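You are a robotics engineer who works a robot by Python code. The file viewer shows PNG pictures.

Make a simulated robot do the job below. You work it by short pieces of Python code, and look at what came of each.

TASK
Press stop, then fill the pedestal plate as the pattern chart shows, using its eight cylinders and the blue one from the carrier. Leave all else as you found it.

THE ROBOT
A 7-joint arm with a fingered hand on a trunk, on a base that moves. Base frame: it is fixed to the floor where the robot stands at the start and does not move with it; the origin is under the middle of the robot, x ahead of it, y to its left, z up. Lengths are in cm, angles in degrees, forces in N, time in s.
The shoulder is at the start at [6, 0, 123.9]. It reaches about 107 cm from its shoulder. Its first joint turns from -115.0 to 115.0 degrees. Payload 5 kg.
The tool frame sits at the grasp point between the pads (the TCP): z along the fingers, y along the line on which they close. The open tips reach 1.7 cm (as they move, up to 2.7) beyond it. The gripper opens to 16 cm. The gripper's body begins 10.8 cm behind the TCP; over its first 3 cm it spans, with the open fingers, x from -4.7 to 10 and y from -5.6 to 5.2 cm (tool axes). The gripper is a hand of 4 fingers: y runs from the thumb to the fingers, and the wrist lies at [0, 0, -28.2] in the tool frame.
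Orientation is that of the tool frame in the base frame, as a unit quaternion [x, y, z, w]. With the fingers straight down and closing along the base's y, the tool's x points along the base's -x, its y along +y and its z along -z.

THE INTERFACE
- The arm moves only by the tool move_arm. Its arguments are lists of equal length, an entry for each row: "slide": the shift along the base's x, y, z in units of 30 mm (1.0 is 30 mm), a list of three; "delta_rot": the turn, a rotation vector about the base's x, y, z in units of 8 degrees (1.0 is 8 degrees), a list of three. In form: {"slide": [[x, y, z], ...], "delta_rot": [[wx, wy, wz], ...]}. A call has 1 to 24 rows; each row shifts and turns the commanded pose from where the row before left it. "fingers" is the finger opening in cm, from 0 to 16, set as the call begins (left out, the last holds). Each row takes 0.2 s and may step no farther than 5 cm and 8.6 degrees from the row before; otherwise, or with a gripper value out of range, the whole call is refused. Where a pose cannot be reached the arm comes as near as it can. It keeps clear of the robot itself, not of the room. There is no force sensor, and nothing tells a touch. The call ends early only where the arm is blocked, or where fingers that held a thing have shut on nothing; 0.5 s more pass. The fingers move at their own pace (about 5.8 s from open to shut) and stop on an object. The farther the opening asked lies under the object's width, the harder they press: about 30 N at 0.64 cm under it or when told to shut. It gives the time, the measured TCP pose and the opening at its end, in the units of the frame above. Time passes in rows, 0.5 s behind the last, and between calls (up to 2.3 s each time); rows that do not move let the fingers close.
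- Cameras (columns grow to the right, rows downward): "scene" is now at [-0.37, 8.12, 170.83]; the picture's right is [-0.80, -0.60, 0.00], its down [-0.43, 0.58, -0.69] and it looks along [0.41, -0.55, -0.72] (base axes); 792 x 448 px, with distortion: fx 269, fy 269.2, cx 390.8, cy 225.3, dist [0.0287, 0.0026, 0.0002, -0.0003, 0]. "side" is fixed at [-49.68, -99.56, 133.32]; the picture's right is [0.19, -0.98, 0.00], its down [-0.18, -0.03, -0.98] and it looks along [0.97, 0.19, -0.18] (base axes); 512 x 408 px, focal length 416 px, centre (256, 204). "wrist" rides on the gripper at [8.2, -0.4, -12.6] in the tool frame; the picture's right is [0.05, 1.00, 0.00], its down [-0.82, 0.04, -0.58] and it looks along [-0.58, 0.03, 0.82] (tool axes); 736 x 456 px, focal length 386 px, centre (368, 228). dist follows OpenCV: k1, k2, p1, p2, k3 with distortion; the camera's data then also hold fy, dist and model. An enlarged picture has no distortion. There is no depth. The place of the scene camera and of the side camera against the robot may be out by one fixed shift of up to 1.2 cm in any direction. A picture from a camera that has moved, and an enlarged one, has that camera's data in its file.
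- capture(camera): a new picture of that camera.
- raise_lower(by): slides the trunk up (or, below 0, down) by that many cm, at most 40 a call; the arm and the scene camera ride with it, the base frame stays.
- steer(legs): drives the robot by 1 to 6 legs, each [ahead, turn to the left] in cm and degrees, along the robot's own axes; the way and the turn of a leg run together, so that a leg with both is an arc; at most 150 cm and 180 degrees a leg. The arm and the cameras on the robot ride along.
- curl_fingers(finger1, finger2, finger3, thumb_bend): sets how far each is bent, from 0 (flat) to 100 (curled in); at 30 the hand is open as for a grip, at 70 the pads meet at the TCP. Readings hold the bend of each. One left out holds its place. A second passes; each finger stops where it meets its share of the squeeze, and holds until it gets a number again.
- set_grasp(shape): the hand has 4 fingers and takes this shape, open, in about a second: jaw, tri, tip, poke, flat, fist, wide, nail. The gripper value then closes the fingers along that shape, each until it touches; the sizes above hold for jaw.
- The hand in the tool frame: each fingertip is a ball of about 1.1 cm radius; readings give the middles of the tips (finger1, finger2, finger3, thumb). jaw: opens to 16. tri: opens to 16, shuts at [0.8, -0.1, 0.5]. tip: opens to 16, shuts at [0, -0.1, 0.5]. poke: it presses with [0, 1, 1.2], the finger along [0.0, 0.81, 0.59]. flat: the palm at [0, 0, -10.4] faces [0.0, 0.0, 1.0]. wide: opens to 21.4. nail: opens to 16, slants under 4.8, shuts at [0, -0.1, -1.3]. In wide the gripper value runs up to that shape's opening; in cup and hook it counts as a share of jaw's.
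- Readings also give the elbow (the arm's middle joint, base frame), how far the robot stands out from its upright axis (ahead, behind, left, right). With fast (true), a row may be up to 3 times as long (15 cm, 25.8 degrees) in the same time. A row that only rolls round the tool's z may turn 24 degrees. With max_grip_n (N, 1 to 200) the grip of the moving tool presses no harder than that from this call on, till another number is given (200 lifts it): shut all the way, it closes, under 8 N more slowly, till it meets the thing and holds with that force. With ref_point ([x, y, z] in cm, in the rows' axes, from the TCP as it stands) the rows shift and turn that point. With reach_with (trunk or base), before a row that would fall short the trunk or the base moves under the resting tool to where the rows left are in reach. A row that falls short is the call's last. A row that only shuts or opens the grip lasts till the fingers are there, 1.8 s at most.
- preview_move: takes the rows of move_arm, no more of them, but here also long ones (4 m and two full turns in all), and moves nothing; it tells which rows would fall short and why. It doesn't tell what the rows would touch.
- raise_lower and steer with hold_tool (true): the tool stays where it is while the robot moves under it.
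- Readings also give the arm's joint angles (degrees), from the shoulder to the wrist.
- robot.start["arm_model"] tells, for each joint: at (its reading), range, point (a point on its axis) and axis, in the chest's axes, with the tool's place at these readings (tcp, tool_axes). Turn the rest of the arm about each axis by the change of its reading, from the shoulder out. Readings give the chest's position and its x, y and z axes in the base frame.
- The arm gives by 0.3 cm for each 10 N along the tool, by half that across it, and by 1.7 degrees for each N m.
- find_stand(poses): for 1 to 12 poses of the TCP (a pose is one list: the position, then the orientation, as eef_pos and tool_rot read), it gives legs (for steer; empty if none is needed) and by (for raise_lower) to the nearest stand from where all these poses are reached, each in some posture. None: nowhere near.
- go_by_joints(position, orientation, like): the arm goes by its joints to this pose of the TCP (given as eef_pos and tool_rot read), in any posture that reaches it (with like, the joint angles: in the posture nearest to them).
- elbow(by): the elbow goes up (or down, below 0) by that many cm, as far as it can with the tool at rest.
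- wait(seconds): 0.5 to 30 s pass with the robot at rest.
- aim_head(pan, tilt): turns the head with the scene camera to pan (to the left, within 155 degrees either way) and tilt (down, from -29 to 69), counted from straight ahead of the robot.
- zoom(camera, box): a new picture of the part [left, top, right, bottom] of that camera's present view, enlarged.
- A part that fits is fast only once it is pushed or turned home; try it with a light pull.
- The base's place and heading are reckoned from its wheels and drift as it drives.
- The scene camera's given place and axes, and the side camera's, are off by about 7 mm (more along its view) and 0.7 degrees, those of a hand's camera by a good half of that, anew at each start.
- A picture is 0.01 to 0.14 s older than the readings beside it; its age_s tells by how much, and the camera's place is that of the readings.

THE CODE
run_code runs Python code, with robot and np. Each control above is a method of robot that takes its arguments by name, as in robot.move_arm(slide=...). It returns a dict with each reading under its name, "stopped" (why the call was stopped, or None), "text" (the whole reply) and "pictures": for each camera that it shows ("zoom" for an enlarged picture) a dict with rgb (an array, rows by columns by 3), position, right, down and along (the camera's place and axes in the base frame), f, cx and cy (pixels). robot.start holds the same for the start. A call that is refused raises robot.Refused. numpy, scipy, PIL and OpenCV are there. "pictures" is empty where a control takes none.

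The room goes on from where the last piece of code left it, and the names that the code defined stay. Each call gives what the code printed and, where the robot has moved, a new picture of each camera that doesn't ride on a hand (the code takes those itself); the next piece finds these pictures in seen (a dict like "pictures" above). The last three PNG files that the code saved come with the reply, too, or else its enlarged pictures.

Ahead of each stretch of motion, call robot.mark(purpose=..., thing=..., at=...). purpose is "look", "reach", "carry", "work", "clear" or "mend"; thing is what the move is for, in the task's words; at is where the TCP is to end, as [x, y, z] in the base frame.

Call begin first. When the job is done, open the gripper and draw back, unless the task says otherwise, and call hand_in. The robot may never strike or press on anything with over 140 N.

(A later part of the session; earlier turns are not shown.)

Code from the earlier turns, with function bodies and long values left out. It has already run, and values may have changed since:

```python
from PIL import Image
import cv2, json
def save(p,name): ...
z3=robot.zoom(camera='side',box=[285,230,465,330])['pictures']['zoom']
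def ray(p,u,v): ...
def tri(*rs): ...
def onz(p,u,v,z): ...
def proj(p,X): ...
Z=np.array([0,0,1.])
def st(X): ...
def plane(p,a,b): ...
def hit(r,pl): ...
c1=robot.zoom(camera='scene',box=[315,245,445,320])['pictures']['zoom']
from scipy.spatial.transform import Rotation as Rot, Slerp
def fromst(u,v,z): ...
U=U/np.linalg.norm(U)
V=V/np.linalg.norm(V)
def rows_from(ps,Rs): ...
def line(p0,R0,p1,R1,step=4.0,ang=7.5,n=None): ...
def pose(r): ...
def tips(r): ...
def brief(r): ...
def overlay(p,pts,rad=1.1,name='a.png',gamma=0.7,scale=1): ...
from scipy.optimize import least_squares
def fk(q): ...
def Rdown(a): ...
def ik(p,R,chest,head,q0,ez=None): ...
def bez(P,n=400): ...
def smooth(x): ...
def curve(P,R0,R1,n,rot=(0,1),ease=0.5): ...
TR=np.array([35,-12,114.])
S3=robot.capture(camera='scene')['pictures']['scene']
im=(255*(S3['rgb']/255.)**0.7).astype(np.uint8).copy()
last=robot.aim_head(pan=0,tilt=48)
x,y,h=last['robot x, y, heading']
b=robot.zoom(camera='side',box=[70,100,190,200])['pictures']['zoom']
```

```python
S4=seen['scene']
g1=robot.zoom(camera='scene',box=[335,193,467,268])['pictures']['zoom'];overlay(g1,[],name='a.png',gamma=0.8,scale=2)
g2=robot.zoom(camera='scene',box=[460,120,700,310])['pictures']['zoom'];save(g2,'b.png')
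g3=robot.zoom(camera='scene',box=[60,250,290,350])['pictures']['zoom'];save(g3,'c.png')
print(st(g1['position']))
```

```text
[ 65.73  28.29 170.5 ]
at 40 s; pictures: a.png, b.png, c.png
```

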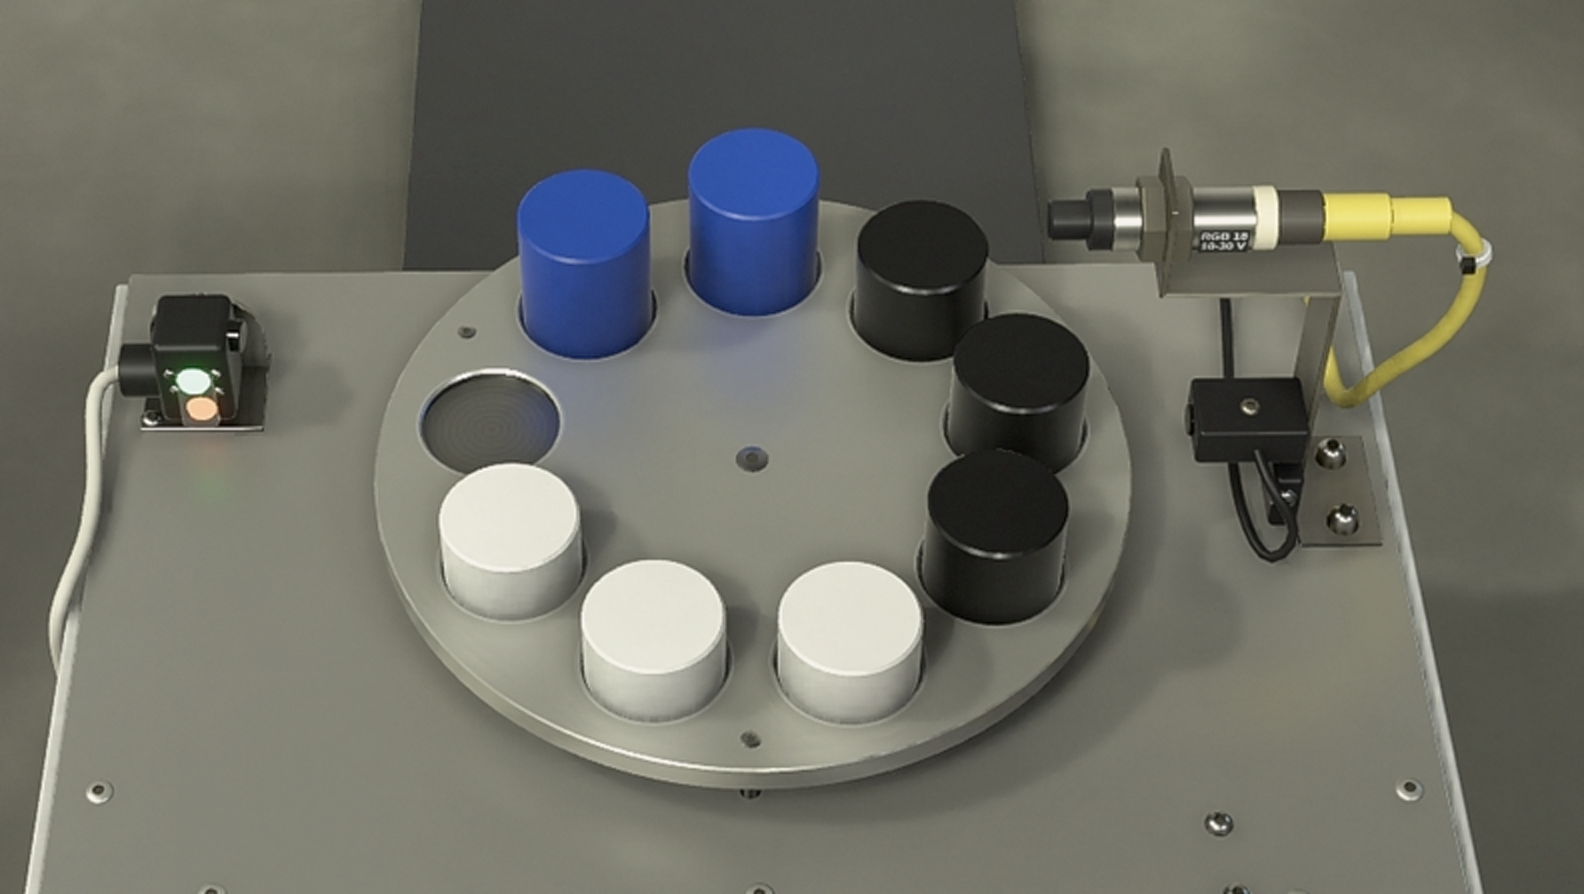

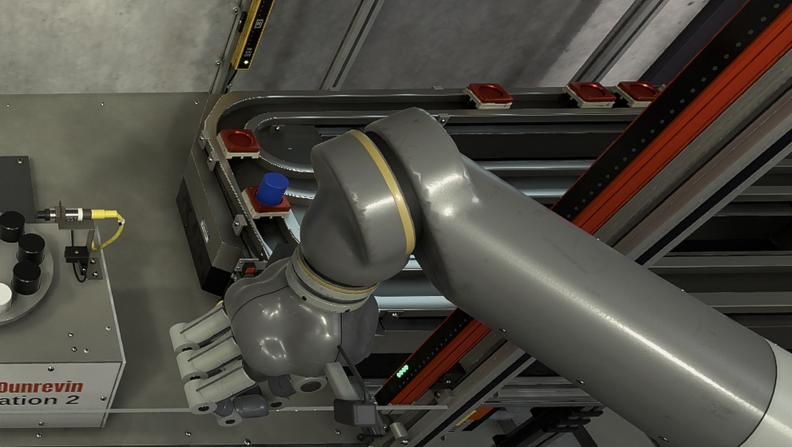

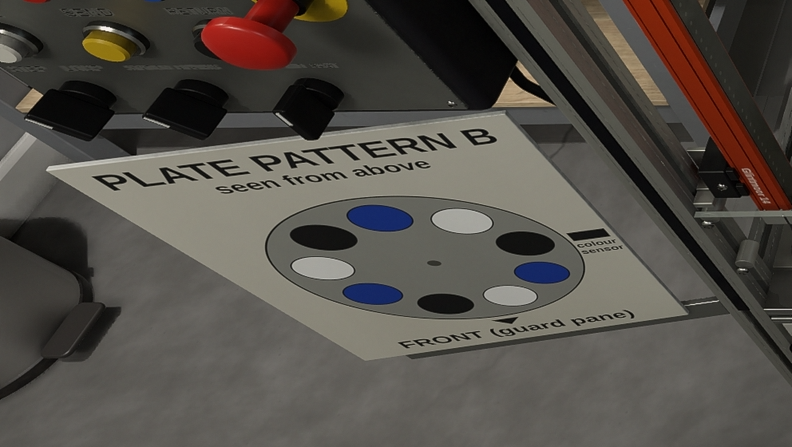

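```python
H=cv2.getPerspectiveTransform(np.float32([(48,168),(503,111),(690,313),(365,360)]),np.float32([(0,0),(400,0),(400,500),(0,500)]))
Image.fromarray(cv2.warpPerspective(g3['rgb'],H,(400,500))).save('c.png')
for k,(aa,bb) in {'left sensor top':((193/2,303/2),(60,142)),'c':((752/2,459/2),(199,213)),'w2':((653/2,616/2),(119,205)),'k3':((922/2,246/2),(295,176)),'b1':((754/2,172/2),(249,144)),'sensor tip':((1048/2,219/2),(311,129)),'brk':((1166/2,148/2),(360,113))}.items():
    X,e=tri(ray(g1,*aa),ray(z3,*bb));print(k,st(X),e)
robot.mark(purpose='reach',thing='white cylinder at the front left of the plate',at=fromst(64,83.2,101).round(1).tolist())
last=robot.set_grasp(shape='tip');brief(last)
wA=robot.capture(camera='wrist')['pictures']['wrist'];overlay(wA,list(tips(last)),name='a.png',scale=1.5);rA=last
```

```text
left sensor top [ 51.88  93.15 101.46] [0.56, 0.56]
c [ 68.4   88.01 100.52] [0.31, 0.31]
w2 [ 65.6   81.08 102.3 ] [0.2, 0.2]
k3 [ 73.37  93.67 103.28] [0.44, 0.44]
b1 [ 68.47  95.71 104.29] [0.48, 0.48]
sensor tip [ 76.23  89.52 108.55] [0.43, 0.43]
brk [ 79.31  90.51 110.17] [0.49, 0.49]
{'stopped': None, 'time_s': 40.5, 'eef_pos': [0.89, -111.28, 113.9], 'tool_rot': [0.276, 0.961, 0.002, 0.002], 'gripper_width': 15.9, 'bend': [5.0, 31.0, 5.0, 30.0], 'fingertips': [[3.06, 12.03, -1.11], [-0.01, 8.69, 0.71], [-2.98, 12.18, -1.04], [-0.02, -8.89, 0.63]], 'joint angles': [95.0, 79.0, 118.4, 136.4, -105.3, 125.1, -87.4], 'elbow': [-37.29, -117.64, 132.96], 'robot x, y, heading': [-22.13, -82.21, -32.9], 'stands out': [41.0, 30.2, 34.5, 46.1], 'chest position': [-21.93, -82.22, 123.77]}
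at 40 s; pictures: scene, side, c.png, a.png
```

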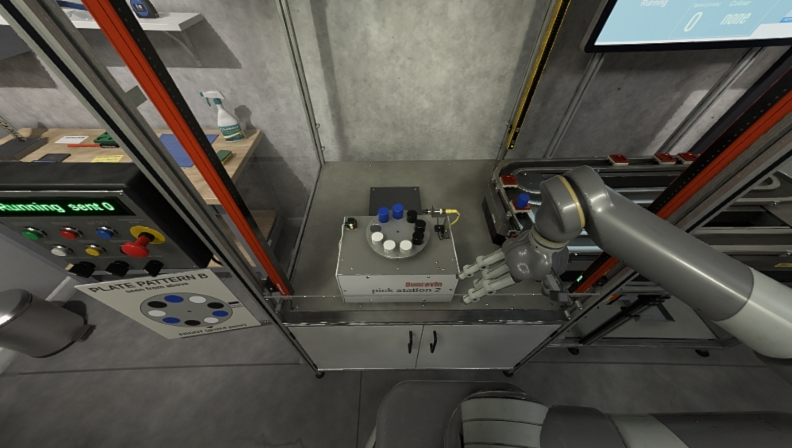

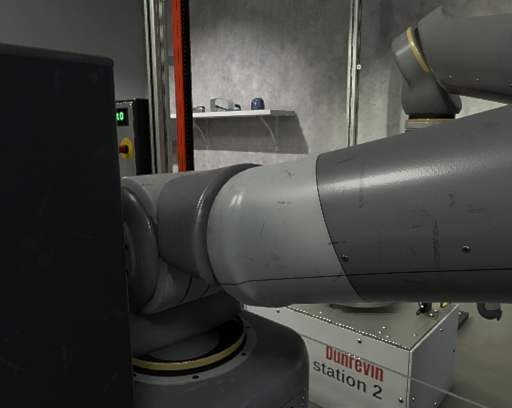

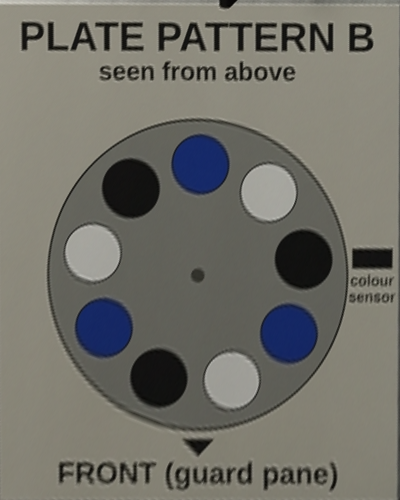

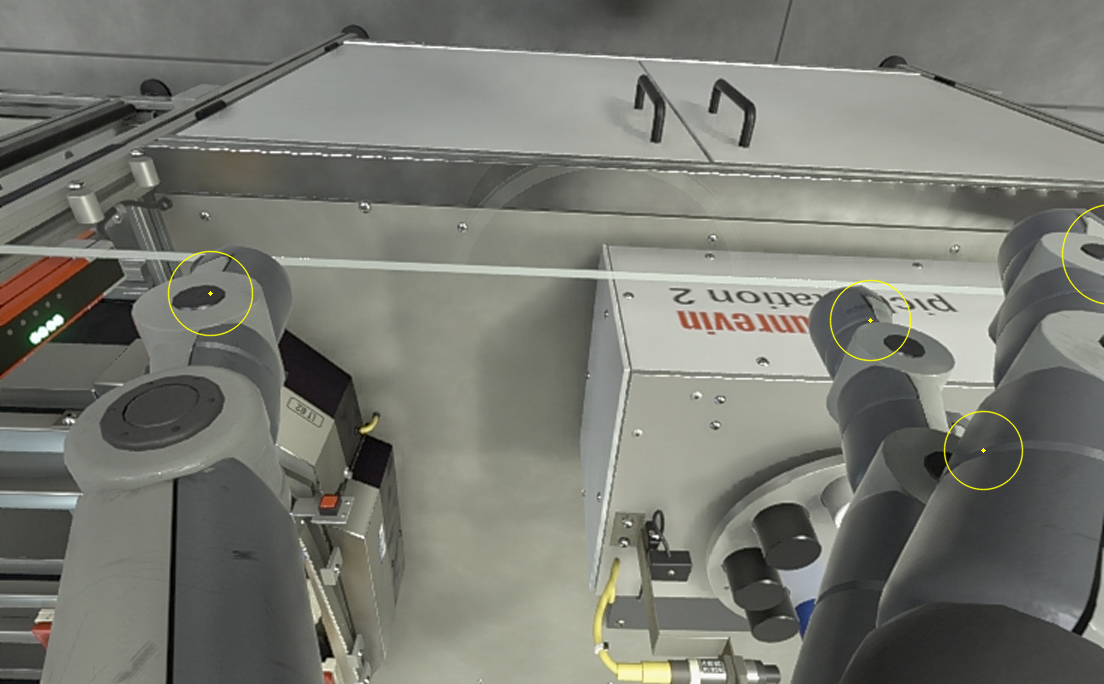

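```python
for k,(aa,bb) in {'k1':((998/2,502/2),(793/1.5,548/1.5)),'k2':((1021/2,362/2),(762/1.5,594/1.5)),'screw':((1219/2,823/2),(716/1.5,426/1.5)),'screw2':((1342/2,518/2),(626/1.5,523/1.5))}.items():
    X,e=tri(ray(g1,*aa),ray(wA,*bb));print(k,st(X),e)
print(st(onz(g1,752/2,459/2,99.6)))
def simq(ps,Rs,r):
    q=np.array(r['joint angles']);ch=np.array(r['chest position']);ax=r['chest axes'][0];hd=np.degrees(np.arctan2(ax[1],ax[0]))
    out=[]
    for a_,b_ in zip(ps,Rs):
        q,e,el=ik(a_,b_,ch,hd,q);out.append(np.r_[q,e,st(el)])
    return np.array(out)
p,R=pose(last)
goal=fromst(65.7,81.6,109)
ps,Rs=curve([p,fromst(70,78,116),goal],R,Rdown(250),18,ease=0.6)
rw=rows_from(ps,Rs)
print(np.linalg.norm(rw['slide'],axis=1).max()*3,np.linalg.norm(rw['delta_rot'],axis=1).max()*8)
print(simq(ps,Rs,last)[::3]);pv=robot.preview_move(**rw);print(pv['text'])
if 'every row is in reach' in pv['text']:
    last=robot.move_arm(fingers=5.6,**rw);brief(last);cmdp=goal.copy();cmdR=Rs[-1]
    print(st(last['eef_pos']))
    wB=robot.capture(camera='wrist')['pictures']['wrist'];overlay(wB,list(tips(last)),name='a.png',scale=2);rB=last
    b=robot.zoom(camera='scene',box=[500,0,792,165])['pictures']['zoom'];save(b,'b.png')
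    c=robot.zoom(camera='scene',box=[480,170,700,300])['pictures']['zoom'];save(c,'c.png');gC=c
```

```text
k1 [ 75.47  86.   101.48] [0.13, 0.13]
k2 [ 76.51  90.9  101.97] [0.17, 0.17]
screw [81.4  78.57 96.91] [0.38, 0.38]
screw2 [86.34 88.98 97.3 ] [0.32, 0.32]
[68.64 89.11 99.6 ]
2.657951311662142 5.044284287562399
[[  95.32   79.14  118.44  136.45 -105.29  125.03  -87.74    0.    119.19   30.59  132.93]
 [  87.85   77.72  117.28  134.49 -104.78  123.67  -89.22    0.    118.7    35.53  133.79]
 [  76.29   75.39  114.4   130.07 -104.54  121.32  -93.44    0.    116.62   42.92  135.12]
 [  63.3    72.93  109.71  123.06 -104.87  118.47 -101.39    0.    112.6    50.44  136.42]
 [  51.02   71.37  104.    114.58 -105.67  115.61 -112.02    0.    107.49   56.58  137.05]
 [  41.37   71.48   98.52  106.99 -106.8   112.85 -122.32    0.    102.87   60.74  136.63]
 [  36.42   72.84   94.85  103.17 -107.95  110.42 -128.71    0.    100.42   62.8   135.52]]
every row is in reach
fingertips at the last pose, as now bent (base frame): [[24.6, -91.1, 110.3], [29.1, -92.0, 108.4], [29.4, -87.5, 110.2], [39.9, -105.9, 108.5]]
{'stopped': None, 'time_s': 44.6, 'eef_pos': [34.46, -98.71, 109.03], 'tool_rot': [-0.325, 0.946, 0.0, -0.002], 'gripper_width': 5.53, 'bend': [2.0, 56.0, 2.0, 56.0], 'fingertips': [[3.03, 12.45, -1.51], [-0.05, 3.89, 0.55], [-2.96, 12.58, -1.54], [0.07, -4.04, 0.34]], 'joint angles': [36.1, 72.5, 94.5, 102.9, -107.5, 110.2, -128.5], 'elbow': [0.28, -118.0, 135.74], 'robot x, y, heading': [-22.12, -82.21, -32.9], 'stands out': [65.3, 30.2, 34.5, 34.5], 'chest position': [-21.92, -82.21, 123.78]}
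[ 65.44  81.54 109.03]
at 45 s; pictures: scene, side, a.png, b.png, c.png
```

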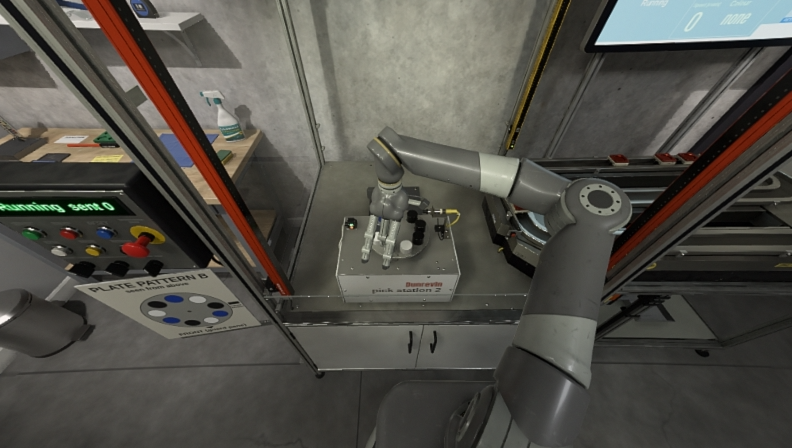

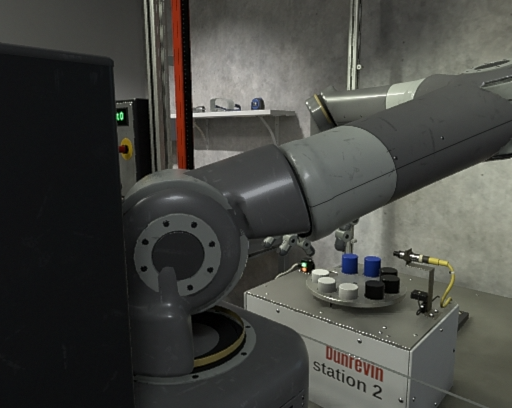

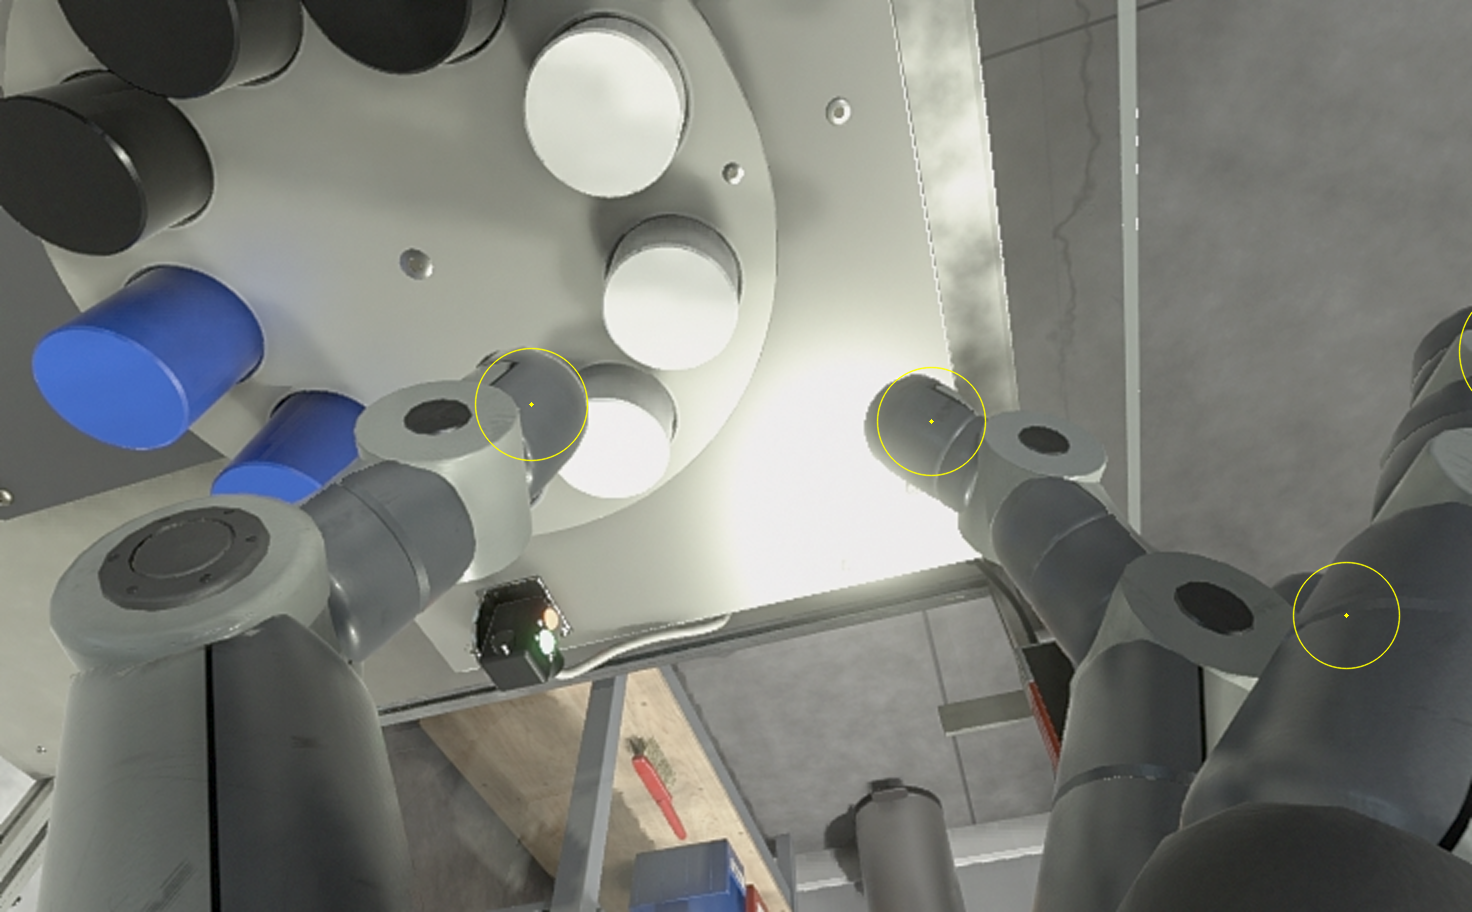

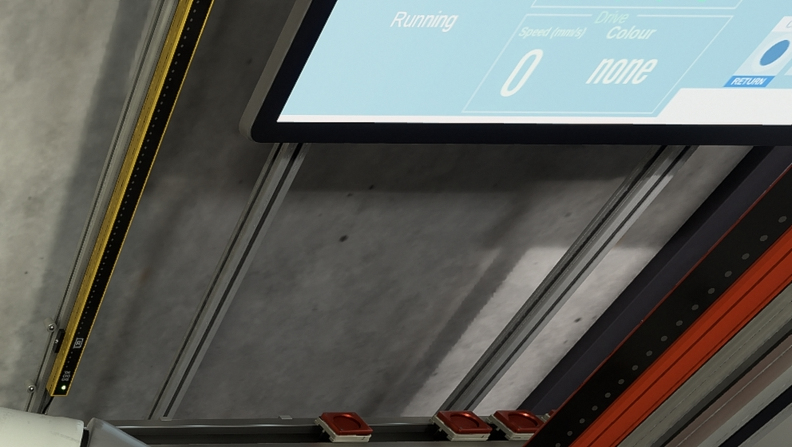

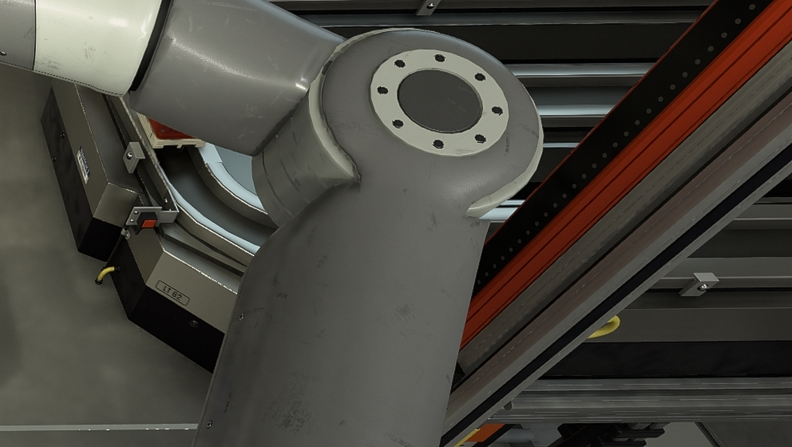

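```python
from scipy.ndimage import map_coordinates, gaussian_filter
SM=np.stack([U,V,Z],1)  # station -> base
def pol(r,a,z=0): return np.array([r*np.cos(np.radians(a)),r*np.sin(np.radians(a)),z])
M=dict(Rr=7.8,Rp=11.05,rc=1.97,rh=2.1,w=2.0,k=2.9,b=3.95)
occ={10:'k',50:'k',90:'b',130:'b',170:None,210:'w',250:'w',290:'w',330:'k'}
offs={a:np.zeros(3) for a in occ}
# camera pose in the plate frame: x=[rotvec(plate->cam), t]
def pj(p,x,X):
    q=Rot.from_rotvec(x[:3]).apply(X)+x[3:6];return np.stack([p['cx']+p['f']*q[...,0]/q[...,2],p['cy']+p['f']*q[...,1]/q[...,2]],-1)
def campos(x): return -Rot.from_rotvec(x[:3]).inv().apply(x[3:6])
def nominal(p,C,yaw=0):
    Rc=np.stack([p['right'],p['down'],p['along']],0);Rw=SM@Rot.from_euler('z',yaw,degrees=True).as_matrix()
    return np.r_[Rot.from_matrix(Rc@Rw).as_rotvec(),Rc@(SM@np.array(C)-p['position'])]
def samples(M,cam,occ,offs=offs):
    X=[];T=[];I=[]
    def circ(c,r,n,i):
        t=np.linspace(0,2*np.pi,n,endpoint=False)
        X.append(c+r*np.stack([np.cos(t),np.sin(t),0*t],1));T.append(np.stack([-np.sin(t),np.cos(t),0*t],1));I.extend([i]*n)
    circ(np.zeros(3),M['Rp'],120,-1)
    for a,k in occ.items():
        c=pol(M['Rr'],a)
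        if k is None: circ(c,M['rh'],36,-2);continue
        if k=='x': continue
        c=c+offs[a]
        circ(c+Z*(M[k]-0.03),M['rc']-0.03,36,a)
        d=cam[:2]-c[:2];ph=np.arctan2(d[1],d[0]);al=np.arccos(min(0.999,M['rc']/np.linalg.norm(d)))
        for s in (-1,1):
            zz=np.linspace(0.6,M[k]-0.3,6);X.append(c+pol(M['rc'],np.degrees(ph+s*al))+np.outer(zz,Z));T.append(np.tile(Z,(6,1)));I.extend([a]*6)
    return np.vstack(X),np.vstack(T),np.array(I)
def visible(X,I,cam,M,occ):
    ok=np.ones(len(X),bool);D=cam-X;D=D/D[:,2:3]
    for a,k in occ.items():
        if k in (None,'x'): continue
        c=pol(M['Rr'],a)
        for dz in np.linspace(0,4,21):
            P=X+D*dz;ok&=~((np.linalg.norm(P[:,:2]-c[:2],axis=1)<M['rc']+0.15)&(P[:,2]<M[k]+0.1)&(I!=a))
    return ok
def edges(p,q,nrm,k,sig=0.8):
    im=gaussian_filter(np.sqrt(p['rgb'].astype(float)/255)*255,(sig,sig,0));s=np.arange(-k,k+.01,0.25)
    P=q[:,None]+s[None,:,None]*nrm[:,None]
    v=np.stack([map_coordinates(im[...,c],[P[...,1]-0.5,P[...,0]-0.5],order=3,mode='nearest') for c in range(3)],-1)
    g=np.linalg.norm(np.gradient(v,0.25,axis=1),axis=2);j=(g*np.exp(-0.5*(s/k)**2)).argmax(1)
    return q+s[j][:,None]*nrm,g[np.arange(len(q)),j]*((j>0)&(j<len(s)-1))
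def match(p,x,M,occ,k,mask=None):
    cam=campos(x);X,T,I=samples(M,cam,occ);q=pj(p,x,X);t=pj(p,x,X+0.01*T)-q;t/=np.linalg.norm(t,axis=1)[:,None];n=np.stack([-t[:,1],t[:,0]],1)
    h,w=p['rgb'].shape[:2];ok=visible(X,I,cam,M,occ)&(q[:,0]>4)&(q[:,0]<w-4)&(q[:,1]>4)&(q[:,1]<h-4)
    if mask is not None: ok&=~mask[np.clip(q[:,1].astype(int),0,h-1),np.clip(q[:,0].astype(int),0,w-1)]
    e,g=edges(p,q,n,k);ok&=g>4
    return ok,e,n
def fitpose(p,x,occ,mask=None,ks=(10,6,4,2.5,2)):
    for k in ks:
        ok,e,n=match(p,x,M,occ,k,mask);X=samples(M,campos(x),occ)[0][ok]
        s=least_squares(lambda x:((pj(p,x,X)-e[ok])*n[ok]).sum(1),x,loss='cauchy',f_scale=k/4);x=s.x
    return x,ok.sum(),np.median(np.abs(s.fun))
def show(p,x,occ,name,mask=None,scale=2,extra=()):
    im=cv2.resize((255*(p['rgb']/255.)**0.8).astype(np.uint8),None,fx=scale,fy=scale,interpolation=cv2.INTER_CUBIC)
    ok,e,n=match(p,x,M,occ,2,mask);q=pj(p,x,samples(M,campos(x),occ)[0])
    for a_,o in zip(q,ok):
        if abs(a_).max()<3000: cv2.circle(im,(int(a_[0]*scale),int(a_[1]*scale)),2 if o else 1,(255,0,0) if o else (255,200,0),-1)
    for Xs in extra:
        for a_ in pj(p,x,Xs): cv2.circle(im,(int(a_[0]*scale),int(a_[1]*scale)),1,(0,255,0),-1)
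    Image.fromarray(im).save(name)
def pnp(p,x,pairs):
    X=np.array([a for a,b in pairs]);q=np.array([b for a,b in pairs],float)
    return least_squares(lambda x:(pj(p,x,X)-q).ravel(),x).x
top=lambda a:pol(M['Rr'],a,M[occ[a]])
xg=pnp(g1,nominal(g1,(68.6,89.1,99.6)),[(top(a),np.array(b)/2) for a,b in {10:(1021,362),50:(922,246),90:(754,172),130:(583,216),210:(510,517),250:(653,616),290:(850,617),330:(998,502)}.items()]+[(np.zeros(3),(376,229.5))])
xw=pnp(wB,nominal(wB,(68.6,89.1,99.6)),[(top(a),np.array(b)/2) for a,b in {50:(62,178),90:(112,389),210:(611,449),250:(670,308),290:(604,114)}.items()]+[(np.zeros(3),(208.5,132))])
def polymask(p,polys,sc=2):
    m=np.zeros(p['rgb'].shape[:2],np.uint8)
    for P in polys: cv2.fillPoly(m,[(np.array(P)/sc).astype(np.int32)],1)
    return m>0
mB=polymask(wB,[[(40,912),(40,570),(200,485),(320,478),(345,405),(480,335),(560,340),(600,400),(560,490),(540,580),(400,912)]])
xg,n_,e_=fitpose(g1,xg,occ);print(n_,e_);xw,n_,e_=fitpose(wB,xw,occ,mB);print(n_,e_)
keys=['Rp','rc','rh','w','k','b']
for k in (3,2,2):
    obs=[(g1,match(g1,xg,M,occ,k),campos(xg)),(wB,match(wB,xw,M,occ,k,mB),campos(xw))]
    def f(y):
        MM=dict(M,**dict(zip(keys,y[12:])));o=[]
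        for i,(p,(ok,e,n),cam) in enumerate(obs):
            o.append(((pj(p,y[6*i:6*i+6],samples(MM,cam,occ)[0][ok])-e[ok])*n[ok]).sum(1))
        return np.concatenate(o)
    s=least_squares(f,np.r_[xg,xw,[M[k_] for k_ in keys]],loss='cauchy',f_scale=0.5);xg,xw=s.x[:6],s.x[6:12];M.update(zip(keys,s.x[12:]))
print(M,np.median(np.abs(s.fun)))
def plate_in_st(p,x):
    Rc=np.stack([p['right'],p['down'],p['along']],1)
    return st(p['position']+Rc@x[3:6]),np.degrees(Rot.from_matrix(SM.T@Rc@Rot.from_rotvec(x[:3]).as_matrix()).as_rotvec())
print(plate_in_st(g1,xg),plate_in_st(wB,xw))
show(g1,xg,occ,'a.png');show(wB,xw,occ,'b.png',mB)
```

```text
501 0.4418182243592996
306 0.4357873670282527
{'Rr': 7.8, 'Rp': np.float64(10.944854002105151), 'rc': np.float64(1.9674447125135899), 'rh': np.float64(2.0249368242874146), 'w': np.float64(2.136407272366501), 'k': np.float64(2.861727247233356), 'b': np.float64(4.048854488952384)} 0.24679626521991826
(array([68.63, 88.91, 99.73]), array([ 0.12, -0.59, -1.6 ])) (array([67.75, 90.97, 99.04]), array([ 0.56,  0.23, -1.65]))
at 45 s; pictures: a.png, b.png
```

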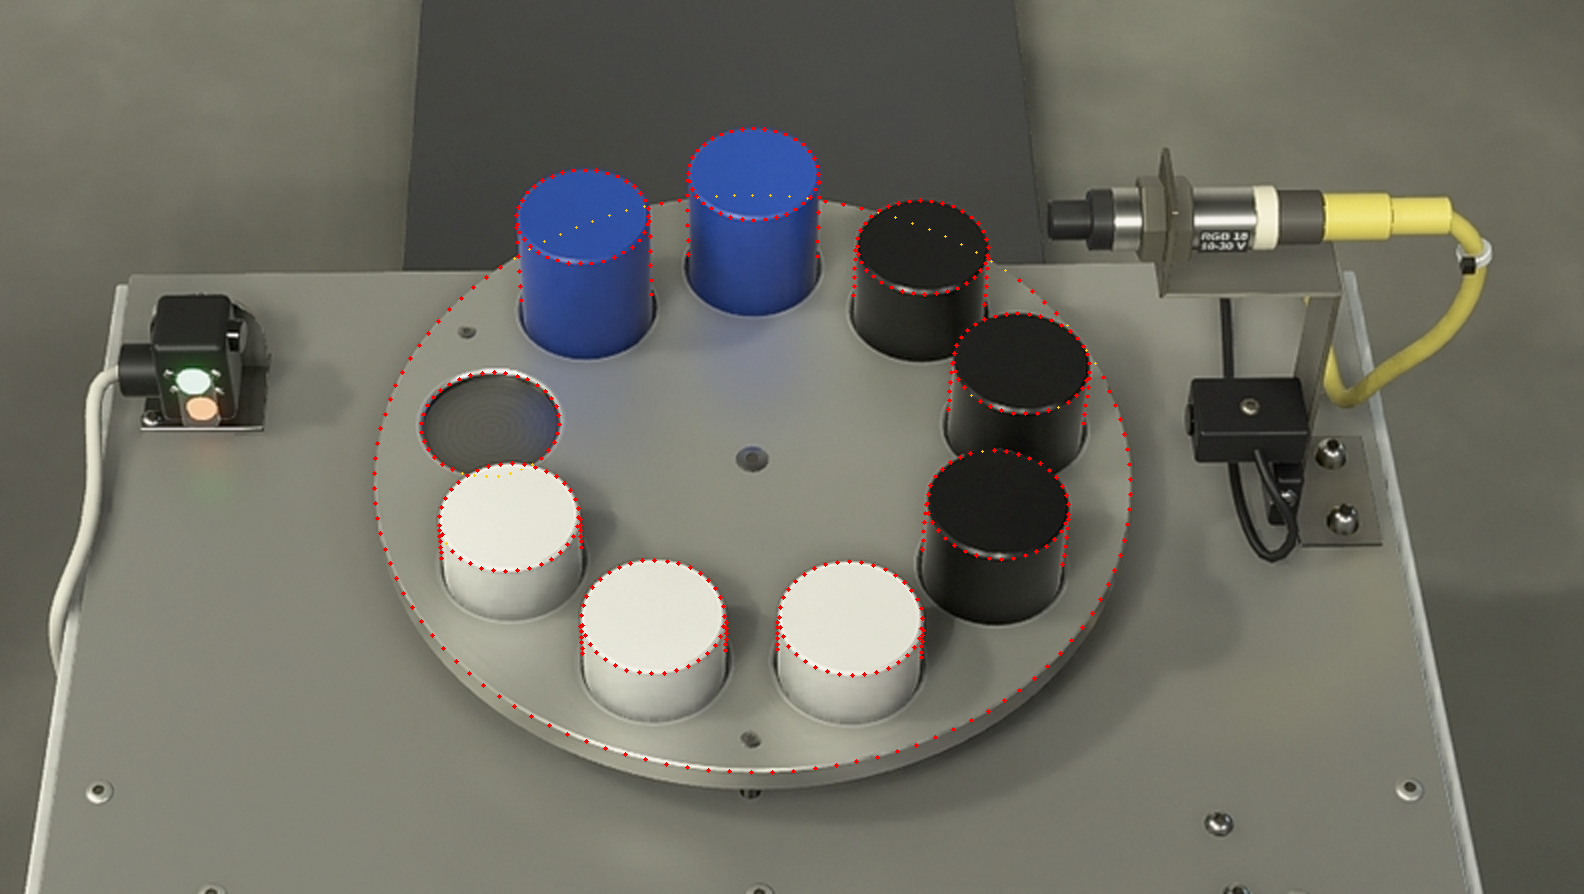

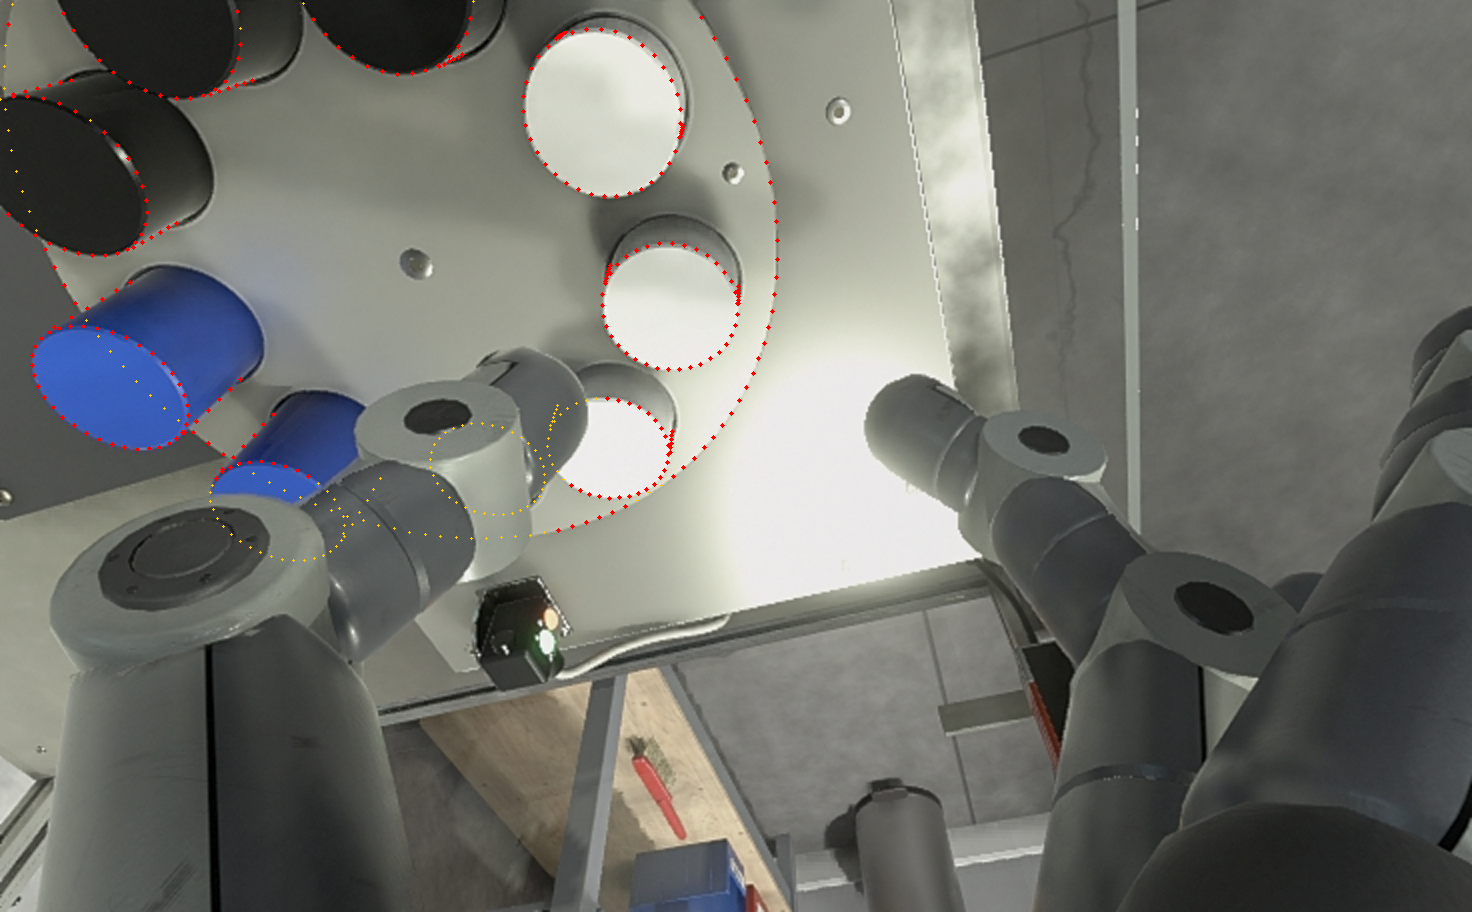

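```python
xs=pnp(z3,nominal(z3,(66.7,90.5,99.15)),[(top(a),b) for a,b in {210:(100,182),250:(119,205),290:(181,222),330:(255,214),10:(301,198),50:(295,176),90:(249,144),130:(185,137)}.items()]+[(np.zeros(3),(199,213))])
xs,n_,e_=fitpose(z3,xs,occ,ks=(3,2,2));print(n_,e_,plate_in_st(z3,xs))
xc=pnp(c1,nominal(c1,(66.7,90.5,99.15)),[(top(a),b) for a,b in {210:(248,362),250:(317,360),290:(370,334),330:(382,290),10:(352,261),50:(295,251),90:(234,251),130:(196,281)}.items()]+[(np.zeros(3),(290,330))])
xc,n_,e_=fitpose(c1,xc,occ,ks=(3,2,2));print(n_,e_,plate_in_st(c1,xc))
sB=robot.zoom(camera='side',box=[280,212,410,316])['pictures']['zoom'];show(sB,xs,occ,'a.png',scale=2)
gB=robot.zoom(camera='scene',box=[335,193,467,268])['pictures']['zoom'];show(gB,xg,occ,'b.png',scale=2)
zB=robot.zoom(camera='wrist',box=[160,90,570,344])['pictures']['zoom'];overlay(zB,list(tips(last)),name='c.png',scale=2)
```

```text
464 0.2553382596904194 (array([66.43, 91.09, 98.89]), array([ 0.31, -0.43, -0.46]))
479 0.2477170839818947 (array([65.77, 88.72, 99.75]), array([-0.09, -0.35, -1.26]))
at 45 s; pictures: a.png, b.png, c.png
```

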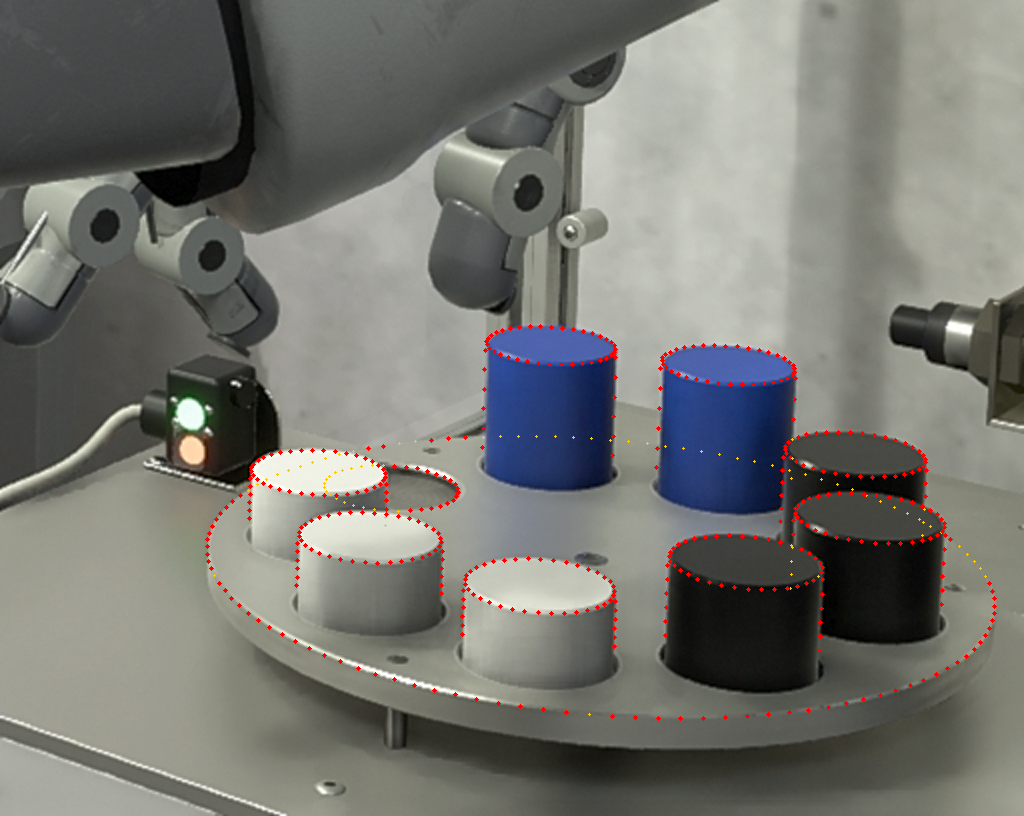

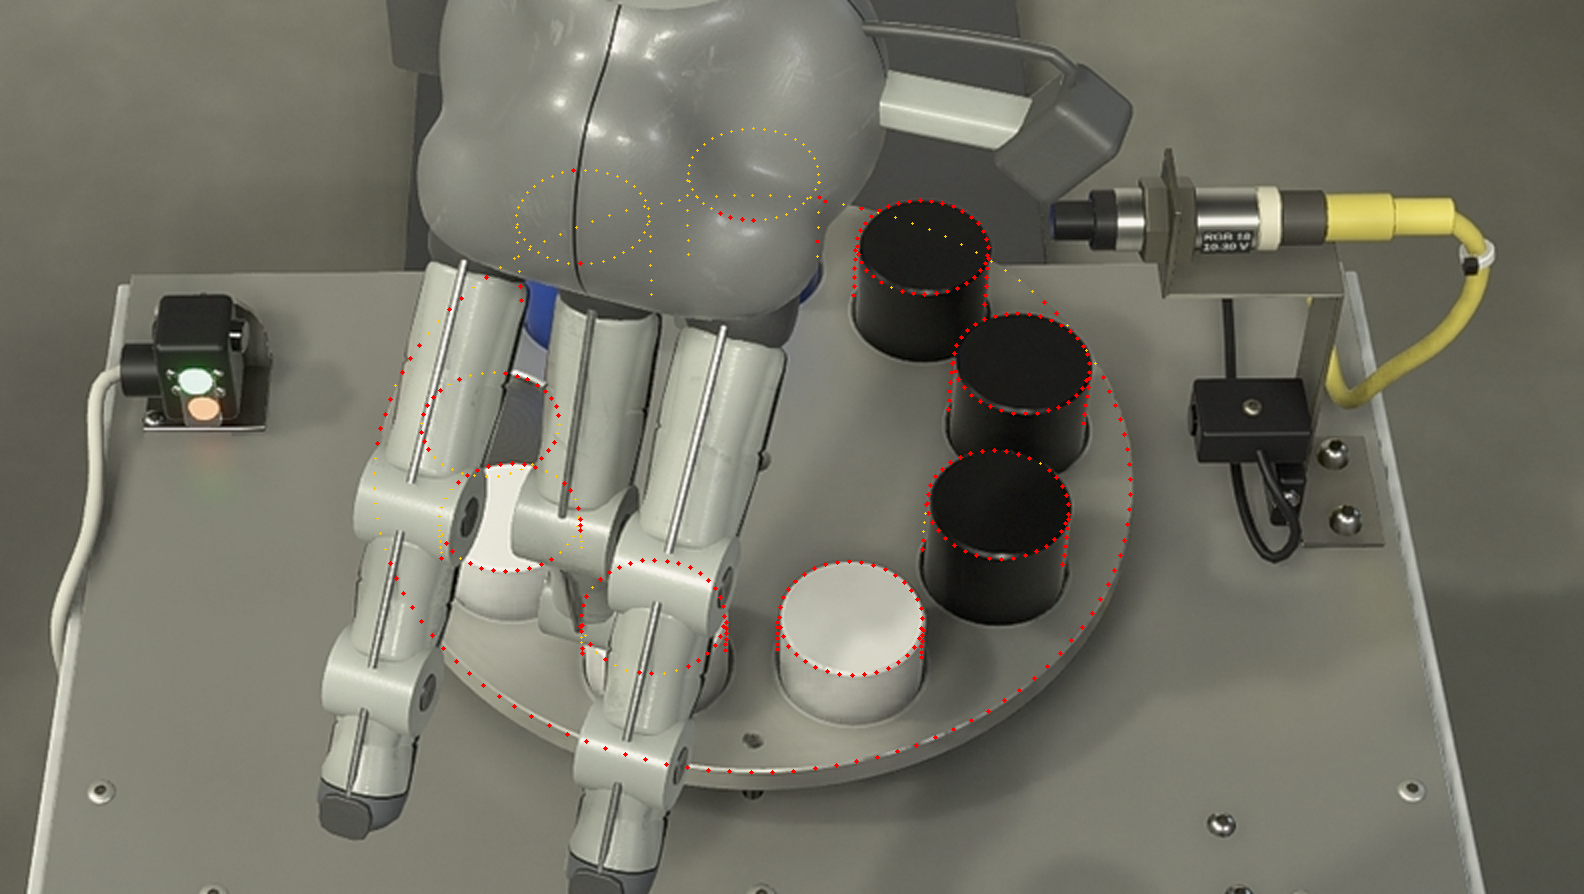

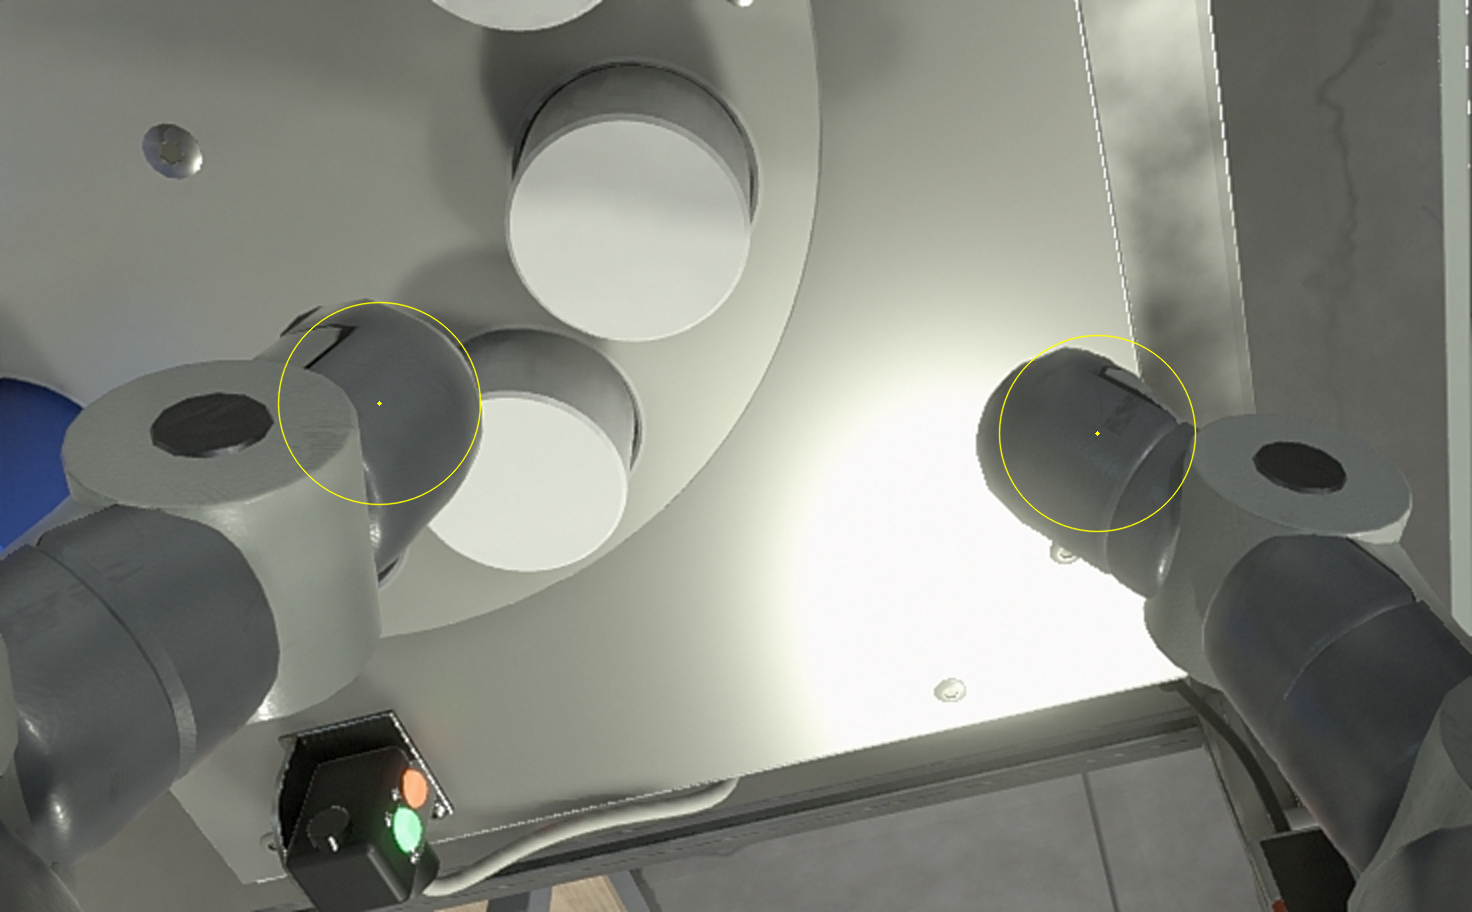

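```python
def pray(p,x,u,v):
    d=Rot.from_rotvec(x[:3]).inv().apply([(u-p['cx'])/p['f'],(v-p['cy'])/p['f'],1]);return campos(x),d/np.linalg.norm(d)
th,e1=tri(pray(sB,xs,472/2,266/2),pray(zB,xw,368/2,417/2));fi,e2=tri(pray(sB,xs,243/2,313/2),pray(zB,xw,1073/2,440/2))
print(th,e1,fi,e2,np.linalg.norm(th-fi))
YAW=-1.6;RY=Rot.from_euler('z',YAW,degrees=True)
tp=st(tips(last));print('plate centre by thumb',tp[3]-RY.apply(th),'by finger',tp[1]-RY.apply(fi))
p,R=pose(last);Rc=np.stack([wB['right'],wB['down'],wB['along']],1)
CT=R.inv().apply(wB['position']-p);CR=R.inv()*Rot.from_matrix(Rc);print(CT,CR.as_matrix())
def intool(x,X): return CT+CR.apply(Rot.from_rotvec(x[:3]).apply(X)+x[3:6])
print(intool(xw,th),intool(xw,fi),last['fingertips'])
print('radii',21/sB['f']*(Rot.from_rotvec(xs[:3]).apply(th)+xs[3:])[2],57/zB['f']*(Rot.from_rotvec(xw[:3]).apply(th)+xw[3:])[2])
print('left sensor top',tri(pray(sB,xs,210/2,366/2),pray(g1,xg,193/2,316/2)),'colour sensor tip',tri(pray(sB,xs,895/2,324/2),pray(g1,xg,1048/2,219/2)))
```

```text
[-0.82 -5.45  9.8 ] [0.0, 0.0] [ -3.21 -12.77   9.69] [0.07, 0.07] 7.697697551527181
plate centre by thumb [67.87 90.73 98.88] by finger [67.62 90.57 98.79]
[  8.13  -0.47 -12.54] [[ 0.05 -0.82 -0.58]
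 [ 1.    0.04  0.03]
 [-0.   -0.58  0.82]]
[-0.05 -4.14  0.23] [-0.01  3.55  0.42] [[3.03, 12.45, -1.51], [-0.05, 3.89, 0.55], [-2.96, 12.58, -1.54], [0.07, -4.04, 0.34]]
radii 1.142366847130582 1.2361701259213052
left sensor top (array([-16.68,   4.33,   1.29]), [0.07, 0.07]) colour sensor tip (array([8.01, 1.65, 8.35]), [0.03, 0.03])
at 45 s; pictures: none, as the robot has not moved
```

```python
RS=Rot.from_matrix(SM);RPB=RS*RY   # plate -> base
p,R=pose(last)
mid=(th+fi)/2
CR=R.inv()*RPB*Rot.from_rotvec(xw[:3]).inv()
CT=np.array([0,-0.085,0.445])-CR.apply(Rot.from_rotvec(xw[:3]).apply(mid)+xw[3:6]);print(CT,intool(xw,th),intool(xw,fi))
PC=p+R.apply(intool(xw,np.zeros(3)));print(st(PC))
def P2B(X): return PC+RPB.apply(X)
def toolpose(x):   # tool pose in the plate frame
    Rtp=CR*Rot.from_rotvec(x[:3]);return -Rtp.inv().apply(intool(x,np.zeros(3))),Rtp.inv()
def guess(r):
    p,R=pose(r);Rc=(R*CR).inv();return np.r_[(Rc*RPB).as_rotvec(),Rc.apply(PC-p-R.apply(CT))]
def Rhand(a,tilt=0): return Rdown(a+YAW)*Rot.from_euler('x',-tilt,degrees=True)
HAND=[[(40,912),(40,570),(200,485),(320,478),(345,405),(480,335),(640,330),(690,400),(650,490),(620,580),(460,680),(440,912)],[(770,420),(820,360),(960,360),(1120,420),(1200,540),(1350,540),(1400,300),(1472,290),(1472,912),(1030,912),(1020,650),(880,560)]]
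mH=polymask(wB,HAND)
LOG=[]
def locate(r,mask=None,name='a.png',ks=(10,6,4,2.5,2)):
    w=robot.capture(camera='wrist')['pictures']['wrist'];mask=mH if mask is None else mask
    x,n_,e_=fitpose(w,guess(r),occ,mask,ks);t,Rt=toolpose(x);p,R=pose(r)
    tr=RPB.inv().apply(p-PC)
    print('fit',n_,round(e_,2),'tcp seen',t,'read',tr,'rot diff',np.degrees((Rt*(RPB.inv()*R).inv()).as_rotvec()))
    LOG.append((w,x,r,dict(occ)))
    if name: show(w,x,occ,name,mask)
    return w,x,t,Rt
def run(ps,Rs,**kw):
    global last,cmdR
    rw=rows_from(ps,Rs);pv=robot.preview_move(**rw)
    assert 'every row is in reach' in pv['text'],pv['text']
    last=robot.move_arm(**rw,**kw);cmdR=Rs[-1];brief(last)
t,Rt=toolpose(xw);print(t)
g=pol(M['Rr'],250,1.92)
ps,Rs=curve([P2B(t),P2B(g+Z*6),P2B(g+Z*4),P2B(g)],R,Rhand(250),8,ease=0.8)
robot.mark(purpose='reach',thing='white cylinder at the front left of the plate',at=P2B(g).round(1).tolist())
run(ps,Rs);print('goal',g)
w,x,t,Rt=locate(last)
def sideshot(name='b.png',box=[280,222,410,326]):
    s=robot.zoom(camera='side',box=box)['pictures']['zoom'];overlay(s,[],name=name,gamma=0.8,scale=2);return s
sC=sideshot()
```

```text
[  8.07  -0.37 -12.48] [-0.03 -3.93  0.39] [0.03 3.76 0.5 ]
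[67.74 90.67 98.84]
[-2.04 -9.19 10.19]
{'stopped': None, 'time_s': 46.4, 'eef_pos': [36.35, -99.33, 100.69], 'tool_rot': [-0.312, 0.95, -0.002, -0.001], 'gripper_width': 5.53, 'bend': [2.0, 56.0, 2.0, 56.0], 'fingertips': [[3.03, 12.45, -1.51], [-0.05, 3.89, 0.55], [-2.96, 12.58, -1.54], [0.07, -4.04, 0.34]], 'joint angles': [33.7, 79.1, 88.1, 101.9, -112.6, 104.0, -123.8], 'elbow': [2.01, -118.4, 131.17], 'robot x, y, heading': [-22.13, -82.2, -32.9], 'stands out': [67.2, 30.2, 34.5, 34.5], 'chest position': [-21.91, -82.22, 123.76]}
goal [-2.67 -7.33  1.92]
fit 166 0.27 tcp seen [-2.64 -7.34  2.14] read [-2.57 -7.27  1.85] rot diff [ 0.29 -0.04 -0.07]
at 46 s; pictures: scene, side, a.png, b.png
```

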